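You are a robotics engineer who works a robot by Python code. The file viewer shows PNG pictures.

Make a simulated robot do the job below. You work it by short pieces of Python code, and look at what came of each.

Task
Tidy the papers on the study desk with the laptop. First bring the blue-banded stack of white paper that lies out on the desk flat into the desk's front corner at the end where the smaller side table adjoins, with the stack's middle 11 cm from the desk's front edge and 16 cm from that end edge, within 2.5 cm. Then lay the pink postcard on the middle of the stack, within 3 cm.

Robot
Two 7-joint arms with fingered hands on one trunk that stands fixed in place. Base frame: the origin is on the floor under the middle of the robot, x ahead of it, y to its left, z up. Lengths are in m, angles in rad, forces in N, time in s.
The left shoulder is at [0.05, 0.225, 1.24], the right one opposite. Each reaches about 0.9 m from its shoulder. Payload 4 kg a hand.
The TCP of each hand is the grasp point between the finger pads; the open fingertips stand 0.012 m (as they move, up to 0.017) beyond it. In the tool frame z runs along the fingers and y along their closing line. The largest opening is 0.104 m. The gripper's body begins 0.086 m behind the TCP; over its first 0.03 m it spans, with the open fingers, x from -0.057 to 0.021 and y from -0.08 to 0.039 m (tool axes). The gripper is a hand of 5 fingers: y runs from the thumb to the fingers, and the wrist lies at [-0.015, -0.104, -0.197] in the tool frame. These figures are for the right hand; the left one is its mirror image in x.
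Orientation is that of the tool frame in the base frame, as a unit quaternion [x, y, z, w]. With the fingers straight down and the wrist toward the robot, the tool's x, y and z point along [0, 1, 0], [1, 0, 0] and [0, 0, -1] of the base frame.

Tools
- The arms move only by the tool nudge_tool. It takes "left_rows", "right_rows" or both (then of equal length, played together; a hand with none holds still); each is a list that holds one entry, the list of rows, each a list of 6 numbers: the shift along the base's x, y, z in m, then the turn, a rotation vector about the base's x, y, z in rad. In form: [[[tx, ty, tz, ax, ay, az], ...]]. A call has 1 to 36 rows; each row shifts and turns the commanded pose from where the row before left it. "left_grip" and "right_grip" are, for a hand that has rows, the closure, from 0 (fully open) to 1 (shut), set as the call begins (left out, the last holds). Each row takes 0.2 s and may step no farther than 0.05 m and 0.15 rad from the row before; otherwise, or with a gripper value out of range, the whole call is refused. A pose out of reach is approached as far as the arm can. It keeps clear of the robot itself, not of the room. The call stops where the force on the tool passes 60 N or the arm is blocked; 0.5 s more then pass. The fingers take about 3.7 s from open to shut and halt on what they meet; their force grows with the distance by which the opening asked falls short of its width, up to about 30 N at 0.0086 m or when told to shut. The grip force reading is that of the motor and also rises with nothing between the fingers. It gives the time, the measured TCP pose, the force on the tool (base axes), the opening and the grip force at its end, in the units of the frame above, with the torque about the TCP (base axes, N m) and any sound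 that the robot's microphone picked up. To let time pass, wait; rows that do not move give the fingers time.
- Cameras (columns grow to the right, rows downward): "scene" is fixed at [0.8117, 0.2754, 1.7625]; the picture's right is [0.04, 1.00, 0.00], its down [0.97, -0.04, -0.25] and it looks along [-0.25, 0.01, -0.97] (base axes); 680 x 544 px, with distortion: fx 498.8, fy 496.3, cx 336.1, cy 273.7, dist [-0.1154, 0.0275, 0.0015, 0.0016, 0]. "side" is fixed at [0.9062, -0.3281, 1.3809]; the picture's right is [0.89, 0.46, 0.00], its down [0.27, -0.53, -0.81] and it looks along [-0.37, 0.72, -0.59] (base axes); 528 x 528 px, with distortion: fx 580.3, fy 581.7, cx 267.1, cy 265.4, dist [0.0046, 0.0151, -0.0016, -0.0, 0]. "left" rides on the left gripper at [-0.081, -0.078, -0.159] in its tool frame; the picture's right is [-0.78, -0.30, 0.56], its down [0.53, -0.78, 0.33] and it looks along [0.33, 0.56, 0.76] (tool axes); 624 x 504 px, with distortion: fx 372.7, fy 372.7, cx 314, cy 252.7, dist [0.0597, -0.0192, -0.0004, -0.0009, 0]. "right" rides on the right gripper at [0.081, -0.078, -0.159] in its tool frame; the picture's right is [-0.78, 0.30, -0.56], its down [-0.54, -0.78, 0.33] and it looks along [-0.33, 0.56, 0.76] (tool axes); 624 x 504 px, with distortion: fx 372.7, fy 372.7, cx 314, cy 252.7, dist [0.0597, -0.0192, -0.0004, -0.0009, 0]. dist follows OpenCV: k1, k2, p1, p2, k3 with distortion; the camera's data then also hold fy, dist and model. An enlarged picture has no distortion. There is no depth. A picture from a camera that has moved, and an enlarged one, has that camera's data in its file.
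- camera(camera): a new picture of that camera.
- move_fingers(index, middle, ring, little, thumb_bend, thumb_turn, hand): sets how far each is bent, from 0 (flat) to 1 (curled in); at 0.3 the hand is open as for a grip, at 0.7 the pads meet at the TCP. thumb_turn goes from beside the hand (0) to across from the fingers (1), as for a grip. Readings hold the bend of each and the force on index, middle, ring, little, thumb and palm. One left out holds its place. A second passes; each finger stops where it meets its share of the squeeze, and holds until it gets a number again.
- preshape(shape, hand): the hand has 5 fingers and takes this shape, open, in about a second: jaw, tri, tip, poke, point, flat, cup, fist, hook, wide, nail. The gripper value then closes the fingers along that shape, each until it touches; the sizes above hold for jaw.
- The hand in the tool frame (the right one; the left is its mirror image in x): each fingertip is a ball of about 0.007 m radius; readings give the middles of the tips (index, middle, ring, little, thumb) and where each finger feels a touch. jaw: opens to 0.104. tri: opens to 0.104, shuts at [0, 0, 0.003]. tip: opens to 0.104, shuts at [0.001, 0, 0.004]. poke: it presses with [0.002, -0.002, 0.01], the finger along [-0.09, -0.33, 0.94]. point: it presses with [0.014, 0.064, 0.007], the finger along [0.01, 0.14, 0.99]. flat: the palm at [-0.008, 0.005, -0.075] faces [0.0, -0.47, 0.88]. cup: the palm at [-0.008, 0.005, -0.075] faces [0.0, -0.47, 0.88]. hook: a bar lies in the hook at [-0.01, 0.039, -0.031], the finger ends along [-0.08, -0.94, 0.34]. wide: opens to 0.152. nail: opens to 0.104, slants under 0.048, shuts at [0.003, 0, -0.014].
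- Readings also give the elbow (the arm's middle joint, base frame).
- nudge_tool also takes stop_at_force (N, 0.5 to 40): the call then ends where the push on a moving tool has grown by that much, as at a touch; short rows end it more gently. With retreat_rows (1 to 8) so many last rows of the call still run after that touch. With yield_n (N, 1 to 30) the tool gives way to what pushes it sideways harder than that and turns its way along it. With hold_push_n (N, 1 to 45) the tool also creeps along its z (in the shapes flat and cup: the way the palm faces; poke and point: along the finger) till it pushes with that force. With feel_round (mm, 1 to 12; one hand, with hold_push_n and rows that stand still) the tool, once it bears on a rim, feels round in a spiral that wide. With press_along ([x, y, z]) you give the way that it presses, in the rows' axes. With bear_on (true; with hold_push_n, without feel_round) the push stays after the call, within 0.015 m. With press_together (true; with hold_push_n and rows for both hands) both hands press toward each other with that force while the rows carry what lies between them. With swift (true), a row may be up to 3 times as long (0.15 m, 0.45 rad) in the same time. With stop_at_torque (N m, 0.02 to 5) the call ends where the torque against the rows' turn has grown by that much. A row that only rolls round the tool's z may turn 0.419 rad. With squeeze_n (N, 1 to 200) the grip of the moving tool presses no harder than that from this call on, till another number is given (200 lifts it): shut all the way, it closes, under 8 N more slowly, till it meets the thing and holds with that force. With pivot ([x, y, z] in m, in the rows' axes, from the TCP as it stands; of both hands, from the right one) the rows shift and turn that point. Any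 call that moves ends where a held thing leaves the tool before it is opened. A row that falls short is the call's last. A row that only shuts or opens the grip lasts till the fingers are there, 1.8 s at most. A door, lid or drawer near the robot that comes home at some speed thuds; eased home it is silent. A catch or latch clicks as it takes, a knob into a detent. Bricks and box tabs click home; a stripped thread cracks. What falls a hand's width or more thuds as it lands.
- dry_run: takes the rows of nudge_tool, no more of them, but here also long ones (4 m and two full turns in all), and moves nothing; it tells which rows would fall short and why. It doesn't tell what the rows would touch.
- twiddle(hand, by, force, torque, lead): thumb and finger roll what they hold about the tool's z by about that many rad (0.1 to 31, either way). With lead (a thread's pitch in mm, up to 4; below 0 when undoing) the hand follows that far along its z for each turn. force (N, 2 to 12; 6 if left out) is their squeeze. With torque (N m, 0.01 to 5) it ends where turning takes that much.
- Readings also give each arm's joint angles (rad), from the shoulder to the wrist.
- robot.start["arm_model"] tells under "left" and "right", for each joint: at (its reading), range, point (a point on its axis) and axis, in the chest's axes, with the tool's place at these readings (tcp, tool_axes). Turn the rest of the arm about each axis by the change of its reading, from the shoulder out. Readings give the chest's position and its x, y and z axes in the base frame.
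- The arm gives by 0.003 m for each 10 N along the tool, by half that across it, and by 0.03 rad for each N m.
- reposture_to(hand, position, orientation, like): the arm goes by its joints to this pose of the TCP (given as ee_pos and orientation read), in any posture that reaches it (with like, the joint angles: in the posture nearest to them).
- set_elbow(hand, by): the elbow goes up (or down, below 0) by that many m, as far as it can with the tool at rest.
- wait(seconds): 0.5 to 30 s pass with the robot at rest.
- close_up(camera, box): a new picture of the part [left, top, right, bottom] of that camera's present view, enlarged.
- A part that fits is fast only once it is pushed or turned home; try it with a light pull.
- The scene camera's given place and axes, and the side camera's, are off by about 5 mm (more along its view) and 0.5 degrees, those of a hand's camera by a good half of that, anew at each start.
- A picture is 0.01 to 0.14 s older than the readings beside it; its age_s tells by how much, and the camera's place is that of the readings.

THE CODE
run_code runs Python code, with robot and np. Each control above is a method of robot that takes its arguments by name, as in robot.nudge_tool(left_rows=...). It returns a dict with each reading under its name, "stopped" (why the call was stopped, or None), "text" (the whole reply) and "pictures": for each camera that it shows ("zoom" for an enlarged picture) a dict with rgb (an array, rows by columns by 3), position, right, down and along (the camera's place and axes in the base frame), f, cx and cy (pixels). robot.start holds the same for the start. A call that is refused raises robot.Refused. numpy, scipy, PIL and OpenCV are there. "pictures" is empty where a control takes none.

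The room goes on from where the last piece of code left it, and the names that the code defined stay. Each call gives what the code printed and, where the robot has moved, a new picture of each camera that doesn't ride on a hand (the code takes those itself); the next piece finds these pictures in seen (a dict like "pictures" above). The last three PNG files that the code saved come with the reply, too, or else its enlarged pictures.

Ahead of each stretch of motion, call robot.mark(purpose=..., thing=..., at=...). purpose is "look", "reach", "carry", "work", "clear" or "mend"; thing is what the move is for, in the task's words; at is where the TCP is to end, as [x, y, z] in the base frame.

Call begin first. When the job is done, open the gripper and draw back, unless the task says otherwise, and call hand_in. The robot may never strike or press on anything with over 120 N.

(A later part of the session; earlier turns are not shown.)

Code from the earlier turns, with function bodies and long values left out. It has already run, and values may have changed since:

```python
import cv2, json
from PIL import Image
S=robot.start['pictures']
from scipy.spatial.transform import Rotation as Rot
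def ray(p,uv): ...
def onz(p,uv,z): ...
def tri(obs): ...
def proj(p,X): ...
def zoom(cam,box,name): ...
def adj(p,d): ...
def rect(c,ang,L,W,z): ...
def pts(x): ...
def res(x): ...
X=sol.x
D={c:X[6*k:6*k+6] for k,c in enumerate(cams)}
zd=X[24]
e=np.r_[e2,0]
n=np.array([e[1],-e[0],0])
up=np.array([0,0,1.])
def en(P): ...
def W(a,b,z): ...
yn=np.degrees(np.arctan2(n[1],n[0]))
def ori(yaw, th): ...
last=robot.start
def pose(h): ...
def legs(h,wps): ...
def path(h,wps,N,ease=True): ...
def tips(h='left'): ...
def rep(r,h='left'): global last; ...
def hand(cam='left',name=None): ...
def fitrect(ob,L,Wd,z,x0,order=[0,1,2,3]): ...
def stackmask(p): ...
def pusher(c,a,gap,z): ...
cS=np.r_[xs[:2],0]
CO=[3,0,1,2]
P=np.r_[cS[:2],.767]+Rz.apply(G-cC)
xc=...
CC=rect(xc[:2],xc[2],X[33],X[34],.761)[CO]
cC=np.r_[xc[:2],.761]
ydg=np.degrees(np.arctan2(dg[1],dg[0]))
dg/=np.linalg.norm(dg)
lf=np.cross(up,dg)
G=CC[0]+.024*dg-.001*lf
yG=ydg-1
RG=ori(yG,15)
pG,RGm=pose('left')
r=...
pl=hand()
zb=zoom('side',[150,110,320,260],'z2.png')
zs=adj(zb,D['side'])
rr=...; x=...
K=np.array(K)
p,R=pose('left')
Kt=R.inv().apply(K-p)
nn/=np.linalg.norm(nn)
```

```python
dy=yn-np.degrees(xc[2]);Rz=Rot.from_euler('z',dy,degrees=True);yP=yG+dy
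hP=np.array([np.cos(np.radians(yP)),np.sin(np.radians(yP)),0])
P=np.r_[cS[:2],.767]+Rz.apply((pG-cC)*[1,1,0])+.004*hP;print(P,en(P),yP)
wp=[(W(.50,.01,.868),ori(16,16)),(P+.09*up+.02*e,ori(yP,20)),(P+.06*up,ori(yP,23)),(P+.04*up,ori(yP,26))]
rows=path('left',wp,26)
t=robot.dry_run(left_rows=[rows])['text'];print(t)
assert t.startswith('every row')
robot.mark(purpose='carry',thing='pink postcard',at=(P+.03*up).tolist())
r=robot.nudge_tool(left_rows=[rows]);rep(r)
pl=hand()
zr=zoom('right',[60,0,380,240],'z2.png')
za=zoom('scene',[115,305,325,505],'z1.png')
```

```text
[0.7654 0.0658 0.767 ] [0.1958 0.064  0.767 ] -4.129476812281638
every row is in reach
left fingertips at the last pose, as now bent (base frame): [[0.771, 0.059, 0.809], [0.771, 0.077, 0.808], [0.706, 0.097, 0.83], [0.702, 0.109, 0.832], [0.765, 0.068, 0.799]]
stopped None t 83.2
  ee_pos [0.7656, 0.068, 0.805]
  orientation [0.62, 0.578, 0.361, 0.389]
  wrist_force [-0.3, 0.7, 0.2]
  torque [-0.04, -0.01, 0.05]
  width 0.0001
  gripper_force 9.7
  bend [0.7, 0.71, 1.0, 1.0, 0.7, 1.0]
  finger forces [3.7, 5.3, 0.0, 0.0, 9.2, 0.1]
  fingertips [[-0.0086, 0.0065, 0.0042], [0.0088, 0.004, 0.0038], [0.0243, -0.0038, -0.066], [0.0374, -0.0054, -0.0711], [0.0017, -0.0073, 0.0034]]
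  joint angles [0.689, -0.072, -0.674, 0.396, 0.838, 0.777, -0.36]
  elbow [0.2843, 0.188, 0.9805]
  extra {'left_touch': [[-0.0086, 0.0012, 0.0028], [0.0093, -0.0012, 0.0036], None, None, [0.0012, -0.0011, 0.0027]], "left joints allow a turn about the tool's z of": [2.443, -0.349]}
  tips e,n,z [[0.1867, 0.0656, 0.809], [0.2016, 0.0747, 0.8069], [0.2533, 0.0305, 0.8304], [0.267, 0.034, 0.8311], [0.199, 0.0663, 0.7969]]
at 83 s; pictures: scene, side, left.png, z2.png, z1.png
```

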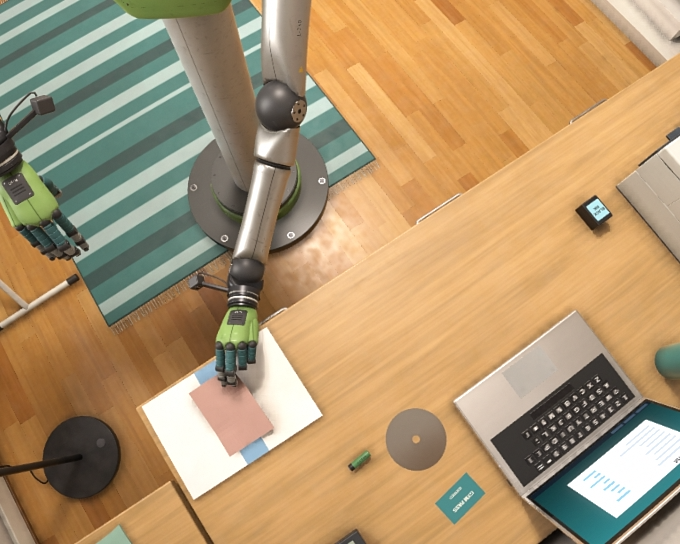

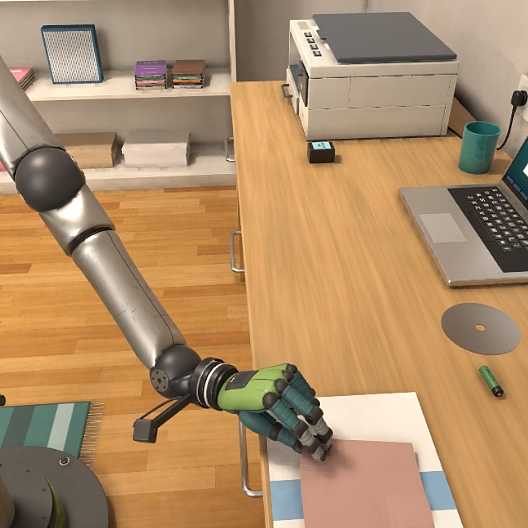

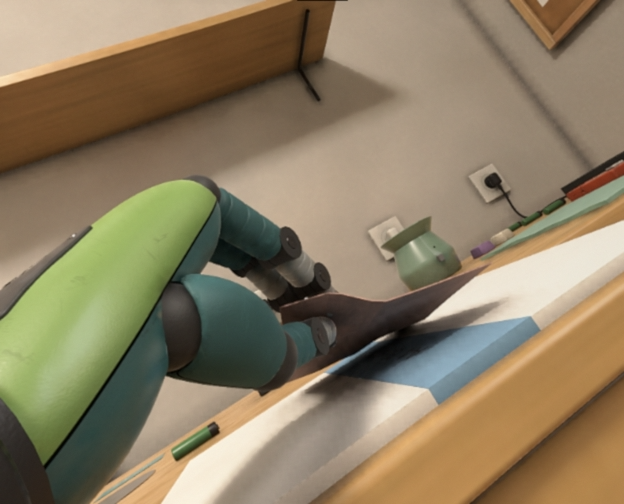

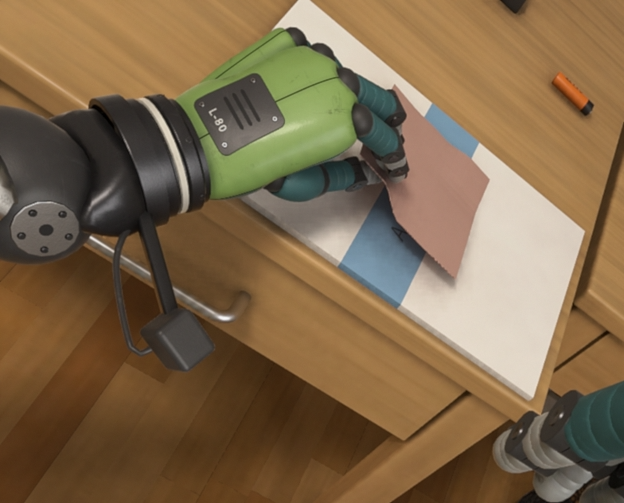

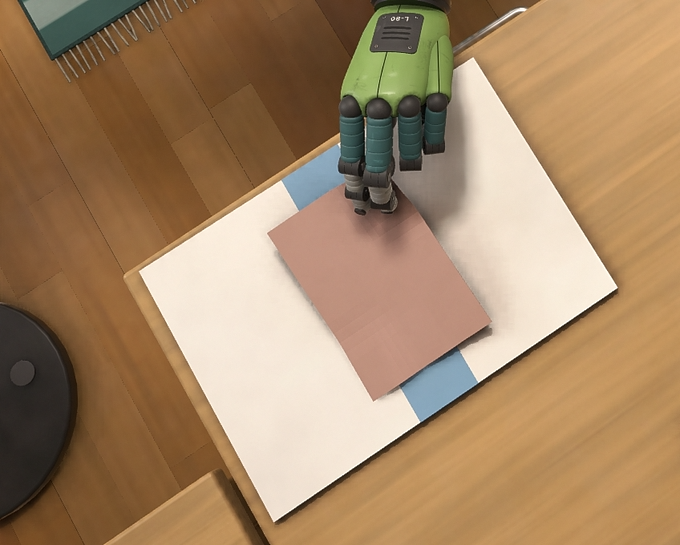

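```python
p,R=pose('left')
q=p-.05*hP-.004*up
robot.mark(purpose='clear',thing='pink postcard',at=q.tolist())
r=robot.nudge_tool(left_rows=[path('left',[(p-.004*up,ori(yP,29))],5)],left_grip=.82);rep(r)
zr=zoom('right',[60,0,380,240],'z2.png')
if last['left_width']>.01:
    r=robot.nudge_tool(left_rows=[path('left',[(q,ori(yP,30))],6)]);rep(r)
pl=hand()
za=zoom('scene',[115,305,325,505],'z1.png')
```

```text
stopped None t 84.6
  ee_pos [0.7654, 0.0678, 0.8017]
  orientation [0.631, 0.587, 0.347, 0.37]
  wrist_force [-0.7, -0.4, 0.4]
  torque [0.0, 0.01, 0.0]
  width 0.0177
  gripper_force 0.1
  bend [0.63, 0.63, 0.96, 0.97, 0.63, 1.0]
  finger forces [0.1, 0.0, 0.1, 0.0, 0.1, 0.0]
  fingertips [[-0.0087, 0.0159, 0.0038], [0.0084, 0.0157, 0.004], [0.0244, -0.007, -0.0573], [0.0359, -0.0079, -0.0627], [-0.0001, -0.0174, 0.0029]]
  joint angles [0.674, -0.023, -0.77, 0.499, 1.033, 0.703, -0.478]
  elbow [0.2788, 0.2047, 0.9708]
  extra {"left joints allow a turn about the tool's z of": [4.189, -0.873]}
  tips e,n,z [[0.1839, 0.0689, 0.8137], [0.1977, 0.079, 0.8135], [0.2487, 0.0362, 0.8235], [0.261, 0.0389, 0.8254], [0.2009, 0.0603, 0.7851]]
stopped None t 86.2
  ee_pos [0.7159, 0.0708, 0.8005]
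  orientation [0.634, 0.591, 0.342, 0.362]
  wrist_force [0.3, -0.3, -0.9]
  torque [-0.01, 0.0, 0.01]
  width 0.0186
  gripper_force 0.1
  bend [0.63, 0.63, 0.95, 0.96, 0.63, 1.0]
  finger forces [0.0, 0.0, 0.0, 0.0, 0.0, 0.0]
  fingertips [[-0.0087, 0.0159, 0.0038], [0.0084, 0.0157, 0.004], [0.0245, -0.0066, -0.0565], [0.0373, -0.008, -0.0616], [0.0004, -0.018, 0.0031]]
  joint angles [0.45, 0.063, -0.646, 0.897, 1.1, 0.59, -0.731]
  elbow [0.2174, 0.2331, 0.9326]
  extra {"left joints allow a turn about the tool's z of": [2.269, -0.698]}
  tips e,n,z [[0.2126, 0.0288, 0.8123], [0.2264, 0.0389, 0.8121], [0.2767, -0.0031, 0.8234], [0.29, 0.0003, 0.8248], [0.2305, 0.0199, 0.7834]]
at 86 s; pictures: scene, side, z2.png, left.png, z1.png
```

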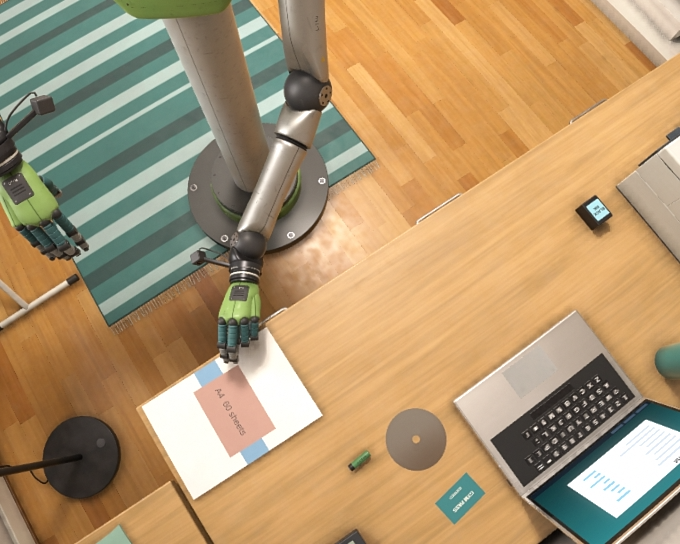

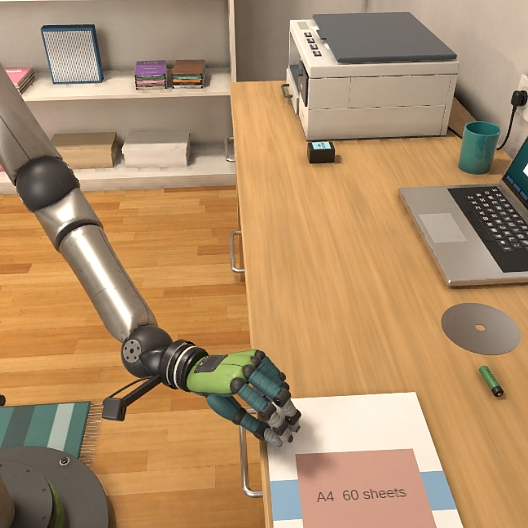

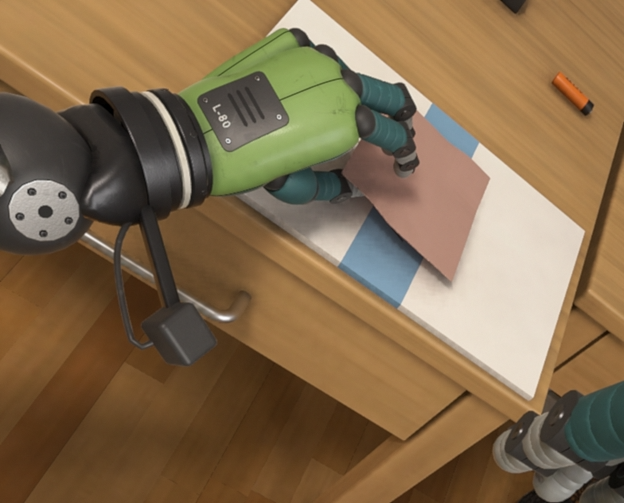

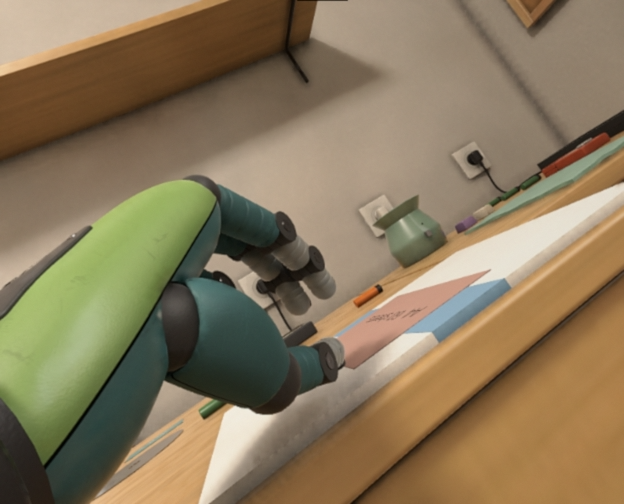

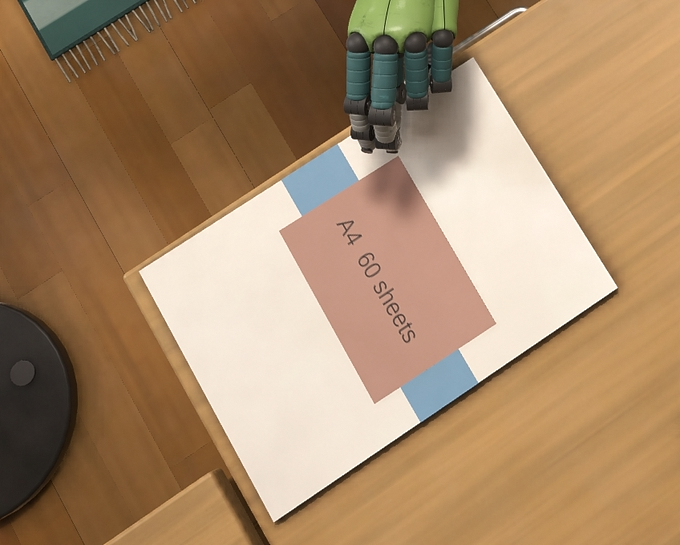

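```python
p,R=pose('left');q=p-.15*hP+.10*up+.05*e
robot.mark(purpose='clear',thing='pink postcard',at=q.tolist())
r=robot.nudge_tool(left_rows=[path('left',[(p-.035*hP+.03*up,R),(q,ori(yP+4,45))],7)],left_grip=0);rep(r)
r=robot.wait(seconds=2);rep(r)
za=zoom('scene',[115,305,325,505],'z1.png')
zr=zoom('right',[120,0,380,220],'z2.png')
pz=adj(za,D['scene']);im=za['rgb'].astype(int)
pink=((im[...,0]-im[...,1]>30)&(im[...,1]-im[...,2]<28)&(im[...,0]>150)&(im[...,2]>100)).astype(np.uint8)
white=((im.min(2)>195)|(im[...,2]>im[...,0]+25)).astype(np.uint8)|pink
for nm,m in(('card',pink),('stack',white)):
    m=cv2.morphologyEx(m,cv2.MORPH_CLOSE,np.ones((5,5),np.uint8))
    c=max(cv2.findContours(m,cv2.RETR_EXTERNAL,cv2.CHAIN_APPROX_SIMPLE)[0],key=cv2.contourArea)[:,0]
    print(nm,cv2.minAreaRect(np.array([en(onz(pz,tuple(u),zd+.006))[:2] for u in c],np.float32)))
now=robot.camera(camera='scene')['pictures']['scene']['rgb']
Image.fromarray(np.hstack([S['scene']['rgb'],now])).save('cmp.png')
```

```text
stopped None t 88.1
  ee_pos [0.5377, 0.1236, 0.9017]
  orientation [0.655, 0.651, 0.27, 0.273]
  wrist_force [0.1, 1.2, -0.1]
  torque [0.0, 0.01, 0.01]
  width 0.097
  gripper_force 0.0
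  bend [0.3, 0.3, 0.95, 0.96, 0.34, 0.97]
  finger forces [0.0, 0.0, 0.1, 0.1, 0.0, 0.0]
  fingertips [[-0.0078, 0.0566, 0.0032], [0.0088, 0.0592, 0.0045], [0.0245, -0.0066, -0.0565], [0.0373, -0.008, -0.0616], [-0.0006, -0.0601, 0.0009]]
  joint angles [-0.014, 0.342, -0.548, 2.018, 2.356, 0.742, -2.096]
  elbow [0.0596, 0.3308, 0.9045]
  extra {"left joints allow a turn about the tool's z of": [1.745, -0.698]}
  tips e,n,z [[0.3366, -0.0666, 0.9396], [0.3492, -0.0554, 0.9405], [0.4106, -0.1225, 0.9368], [0.4239, -0.1195, 0.9394], [0.3877, -0.1336, 0.8585]]
stopped None t 90.1
  ee_pos [0.5382, 0.1235, 0.9019]
  orientation [0.654, 0.651, 0.27, 0.275]
  wrist_force [-0.7, -0.7, 0.3]
  torque [-0.01, -0.04, -0.03]
  width 0.097
  gripper_force 0.1
  bend [0.3, 0.3, 0.95, 0.96, 0.34, 0.97]
  finger forces [0.0, 0.0, 0.0, 0.0, 0.1, 0.0]
  fingertips [[-0.0078, 0.0566, 0.0032], [0.0088, 0.0592, 0.0045], [0.0245, -0.0066, -0.0565], [0.0373, -0.008, -0.0616], [-0.0006, -0.0601, 0.0009]]
  joint angles [-0.014, 0.34, -0.548, 2.016, 2.354, 0.742, -2.094]
  elbow [0.0622, 0.3305, 0.9054]
  extra {'left_mean force': [-0.19, 0.18, 0.12], 'right_mean force': [-0.1, 0.06, 0.07]}
  tips e,n,z [[0.3365, -0.0663, 0.9399], [0.349, -0.0551, 0.9408], [0.4104, -0.1222, 0.9368], [0.4237, -0.1192, 0.9393], [0.3872, -0.1332, 0.8585]]
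card ((0.16730783879756927, 0.11494481563568115), (0.10486098378896713, 0.147560715675354), 1.457366704940796)
stack ((0.16088517010211945, 0.11292466521263123), (0.2962566614151001, 0.20968911051750183), 0.7597904205322266)
at 91 s; pictures: scene, side, z1.png, z2.png, cmp.png
```

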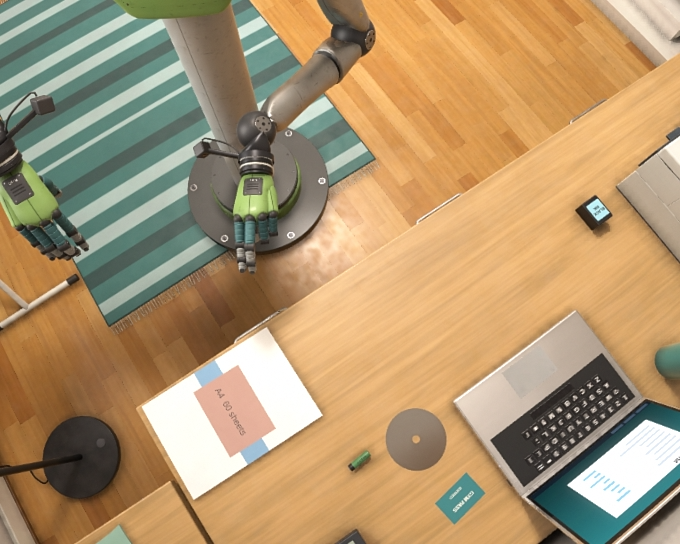

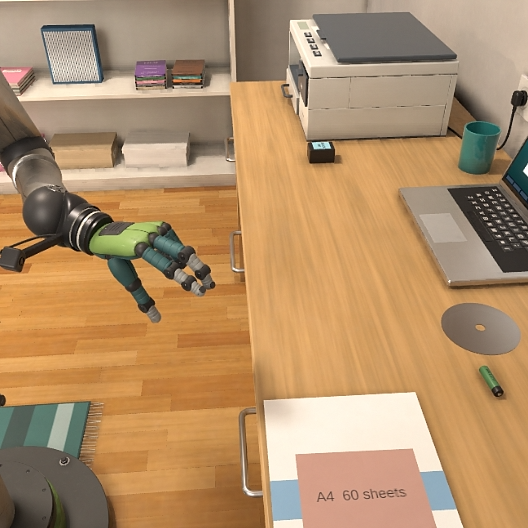

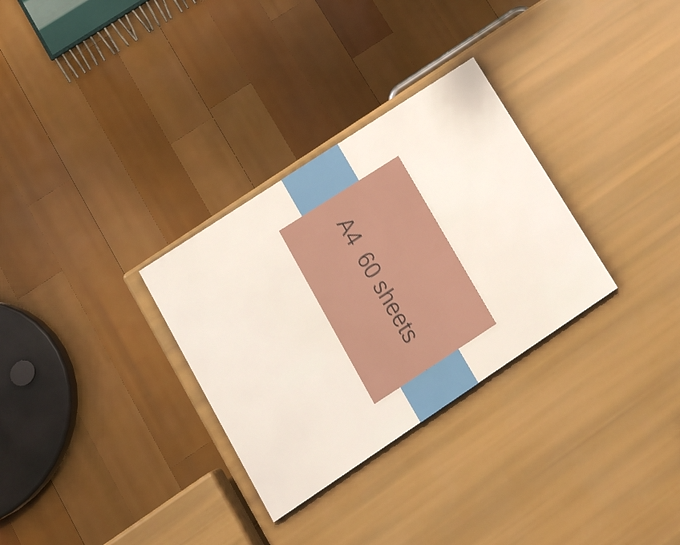

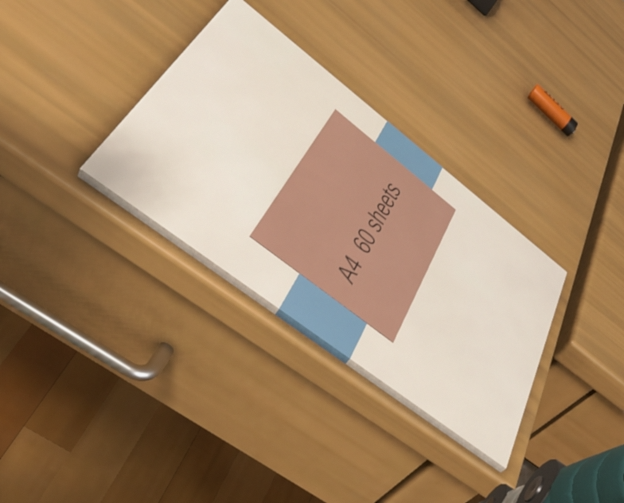

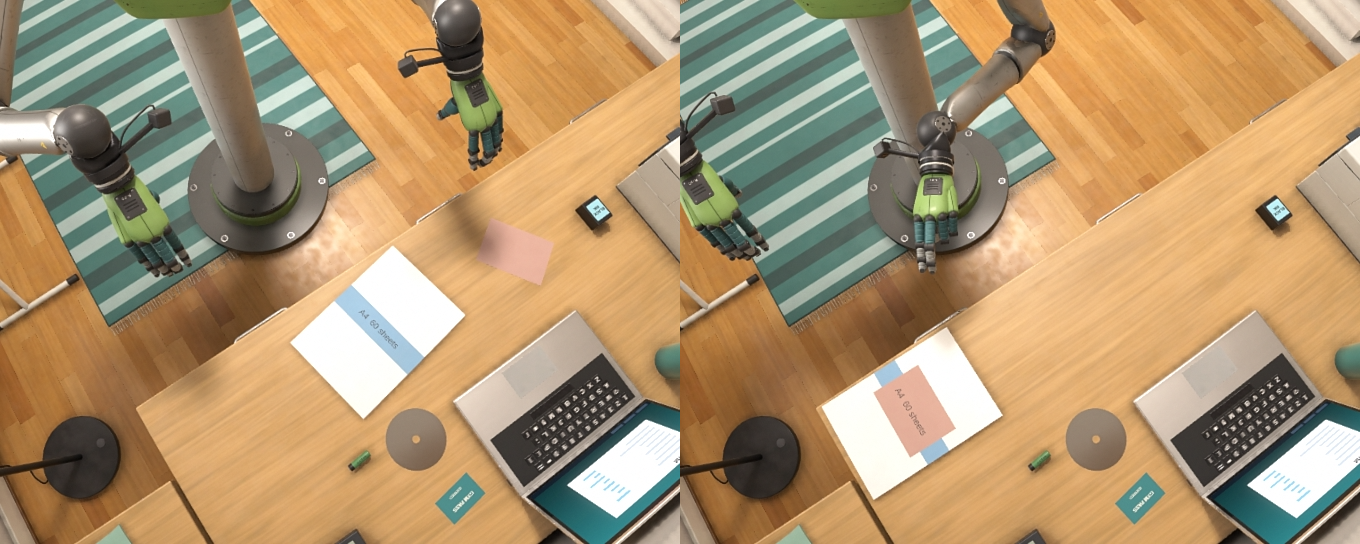

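Request:
hand_in()

```text
Handed in.
```

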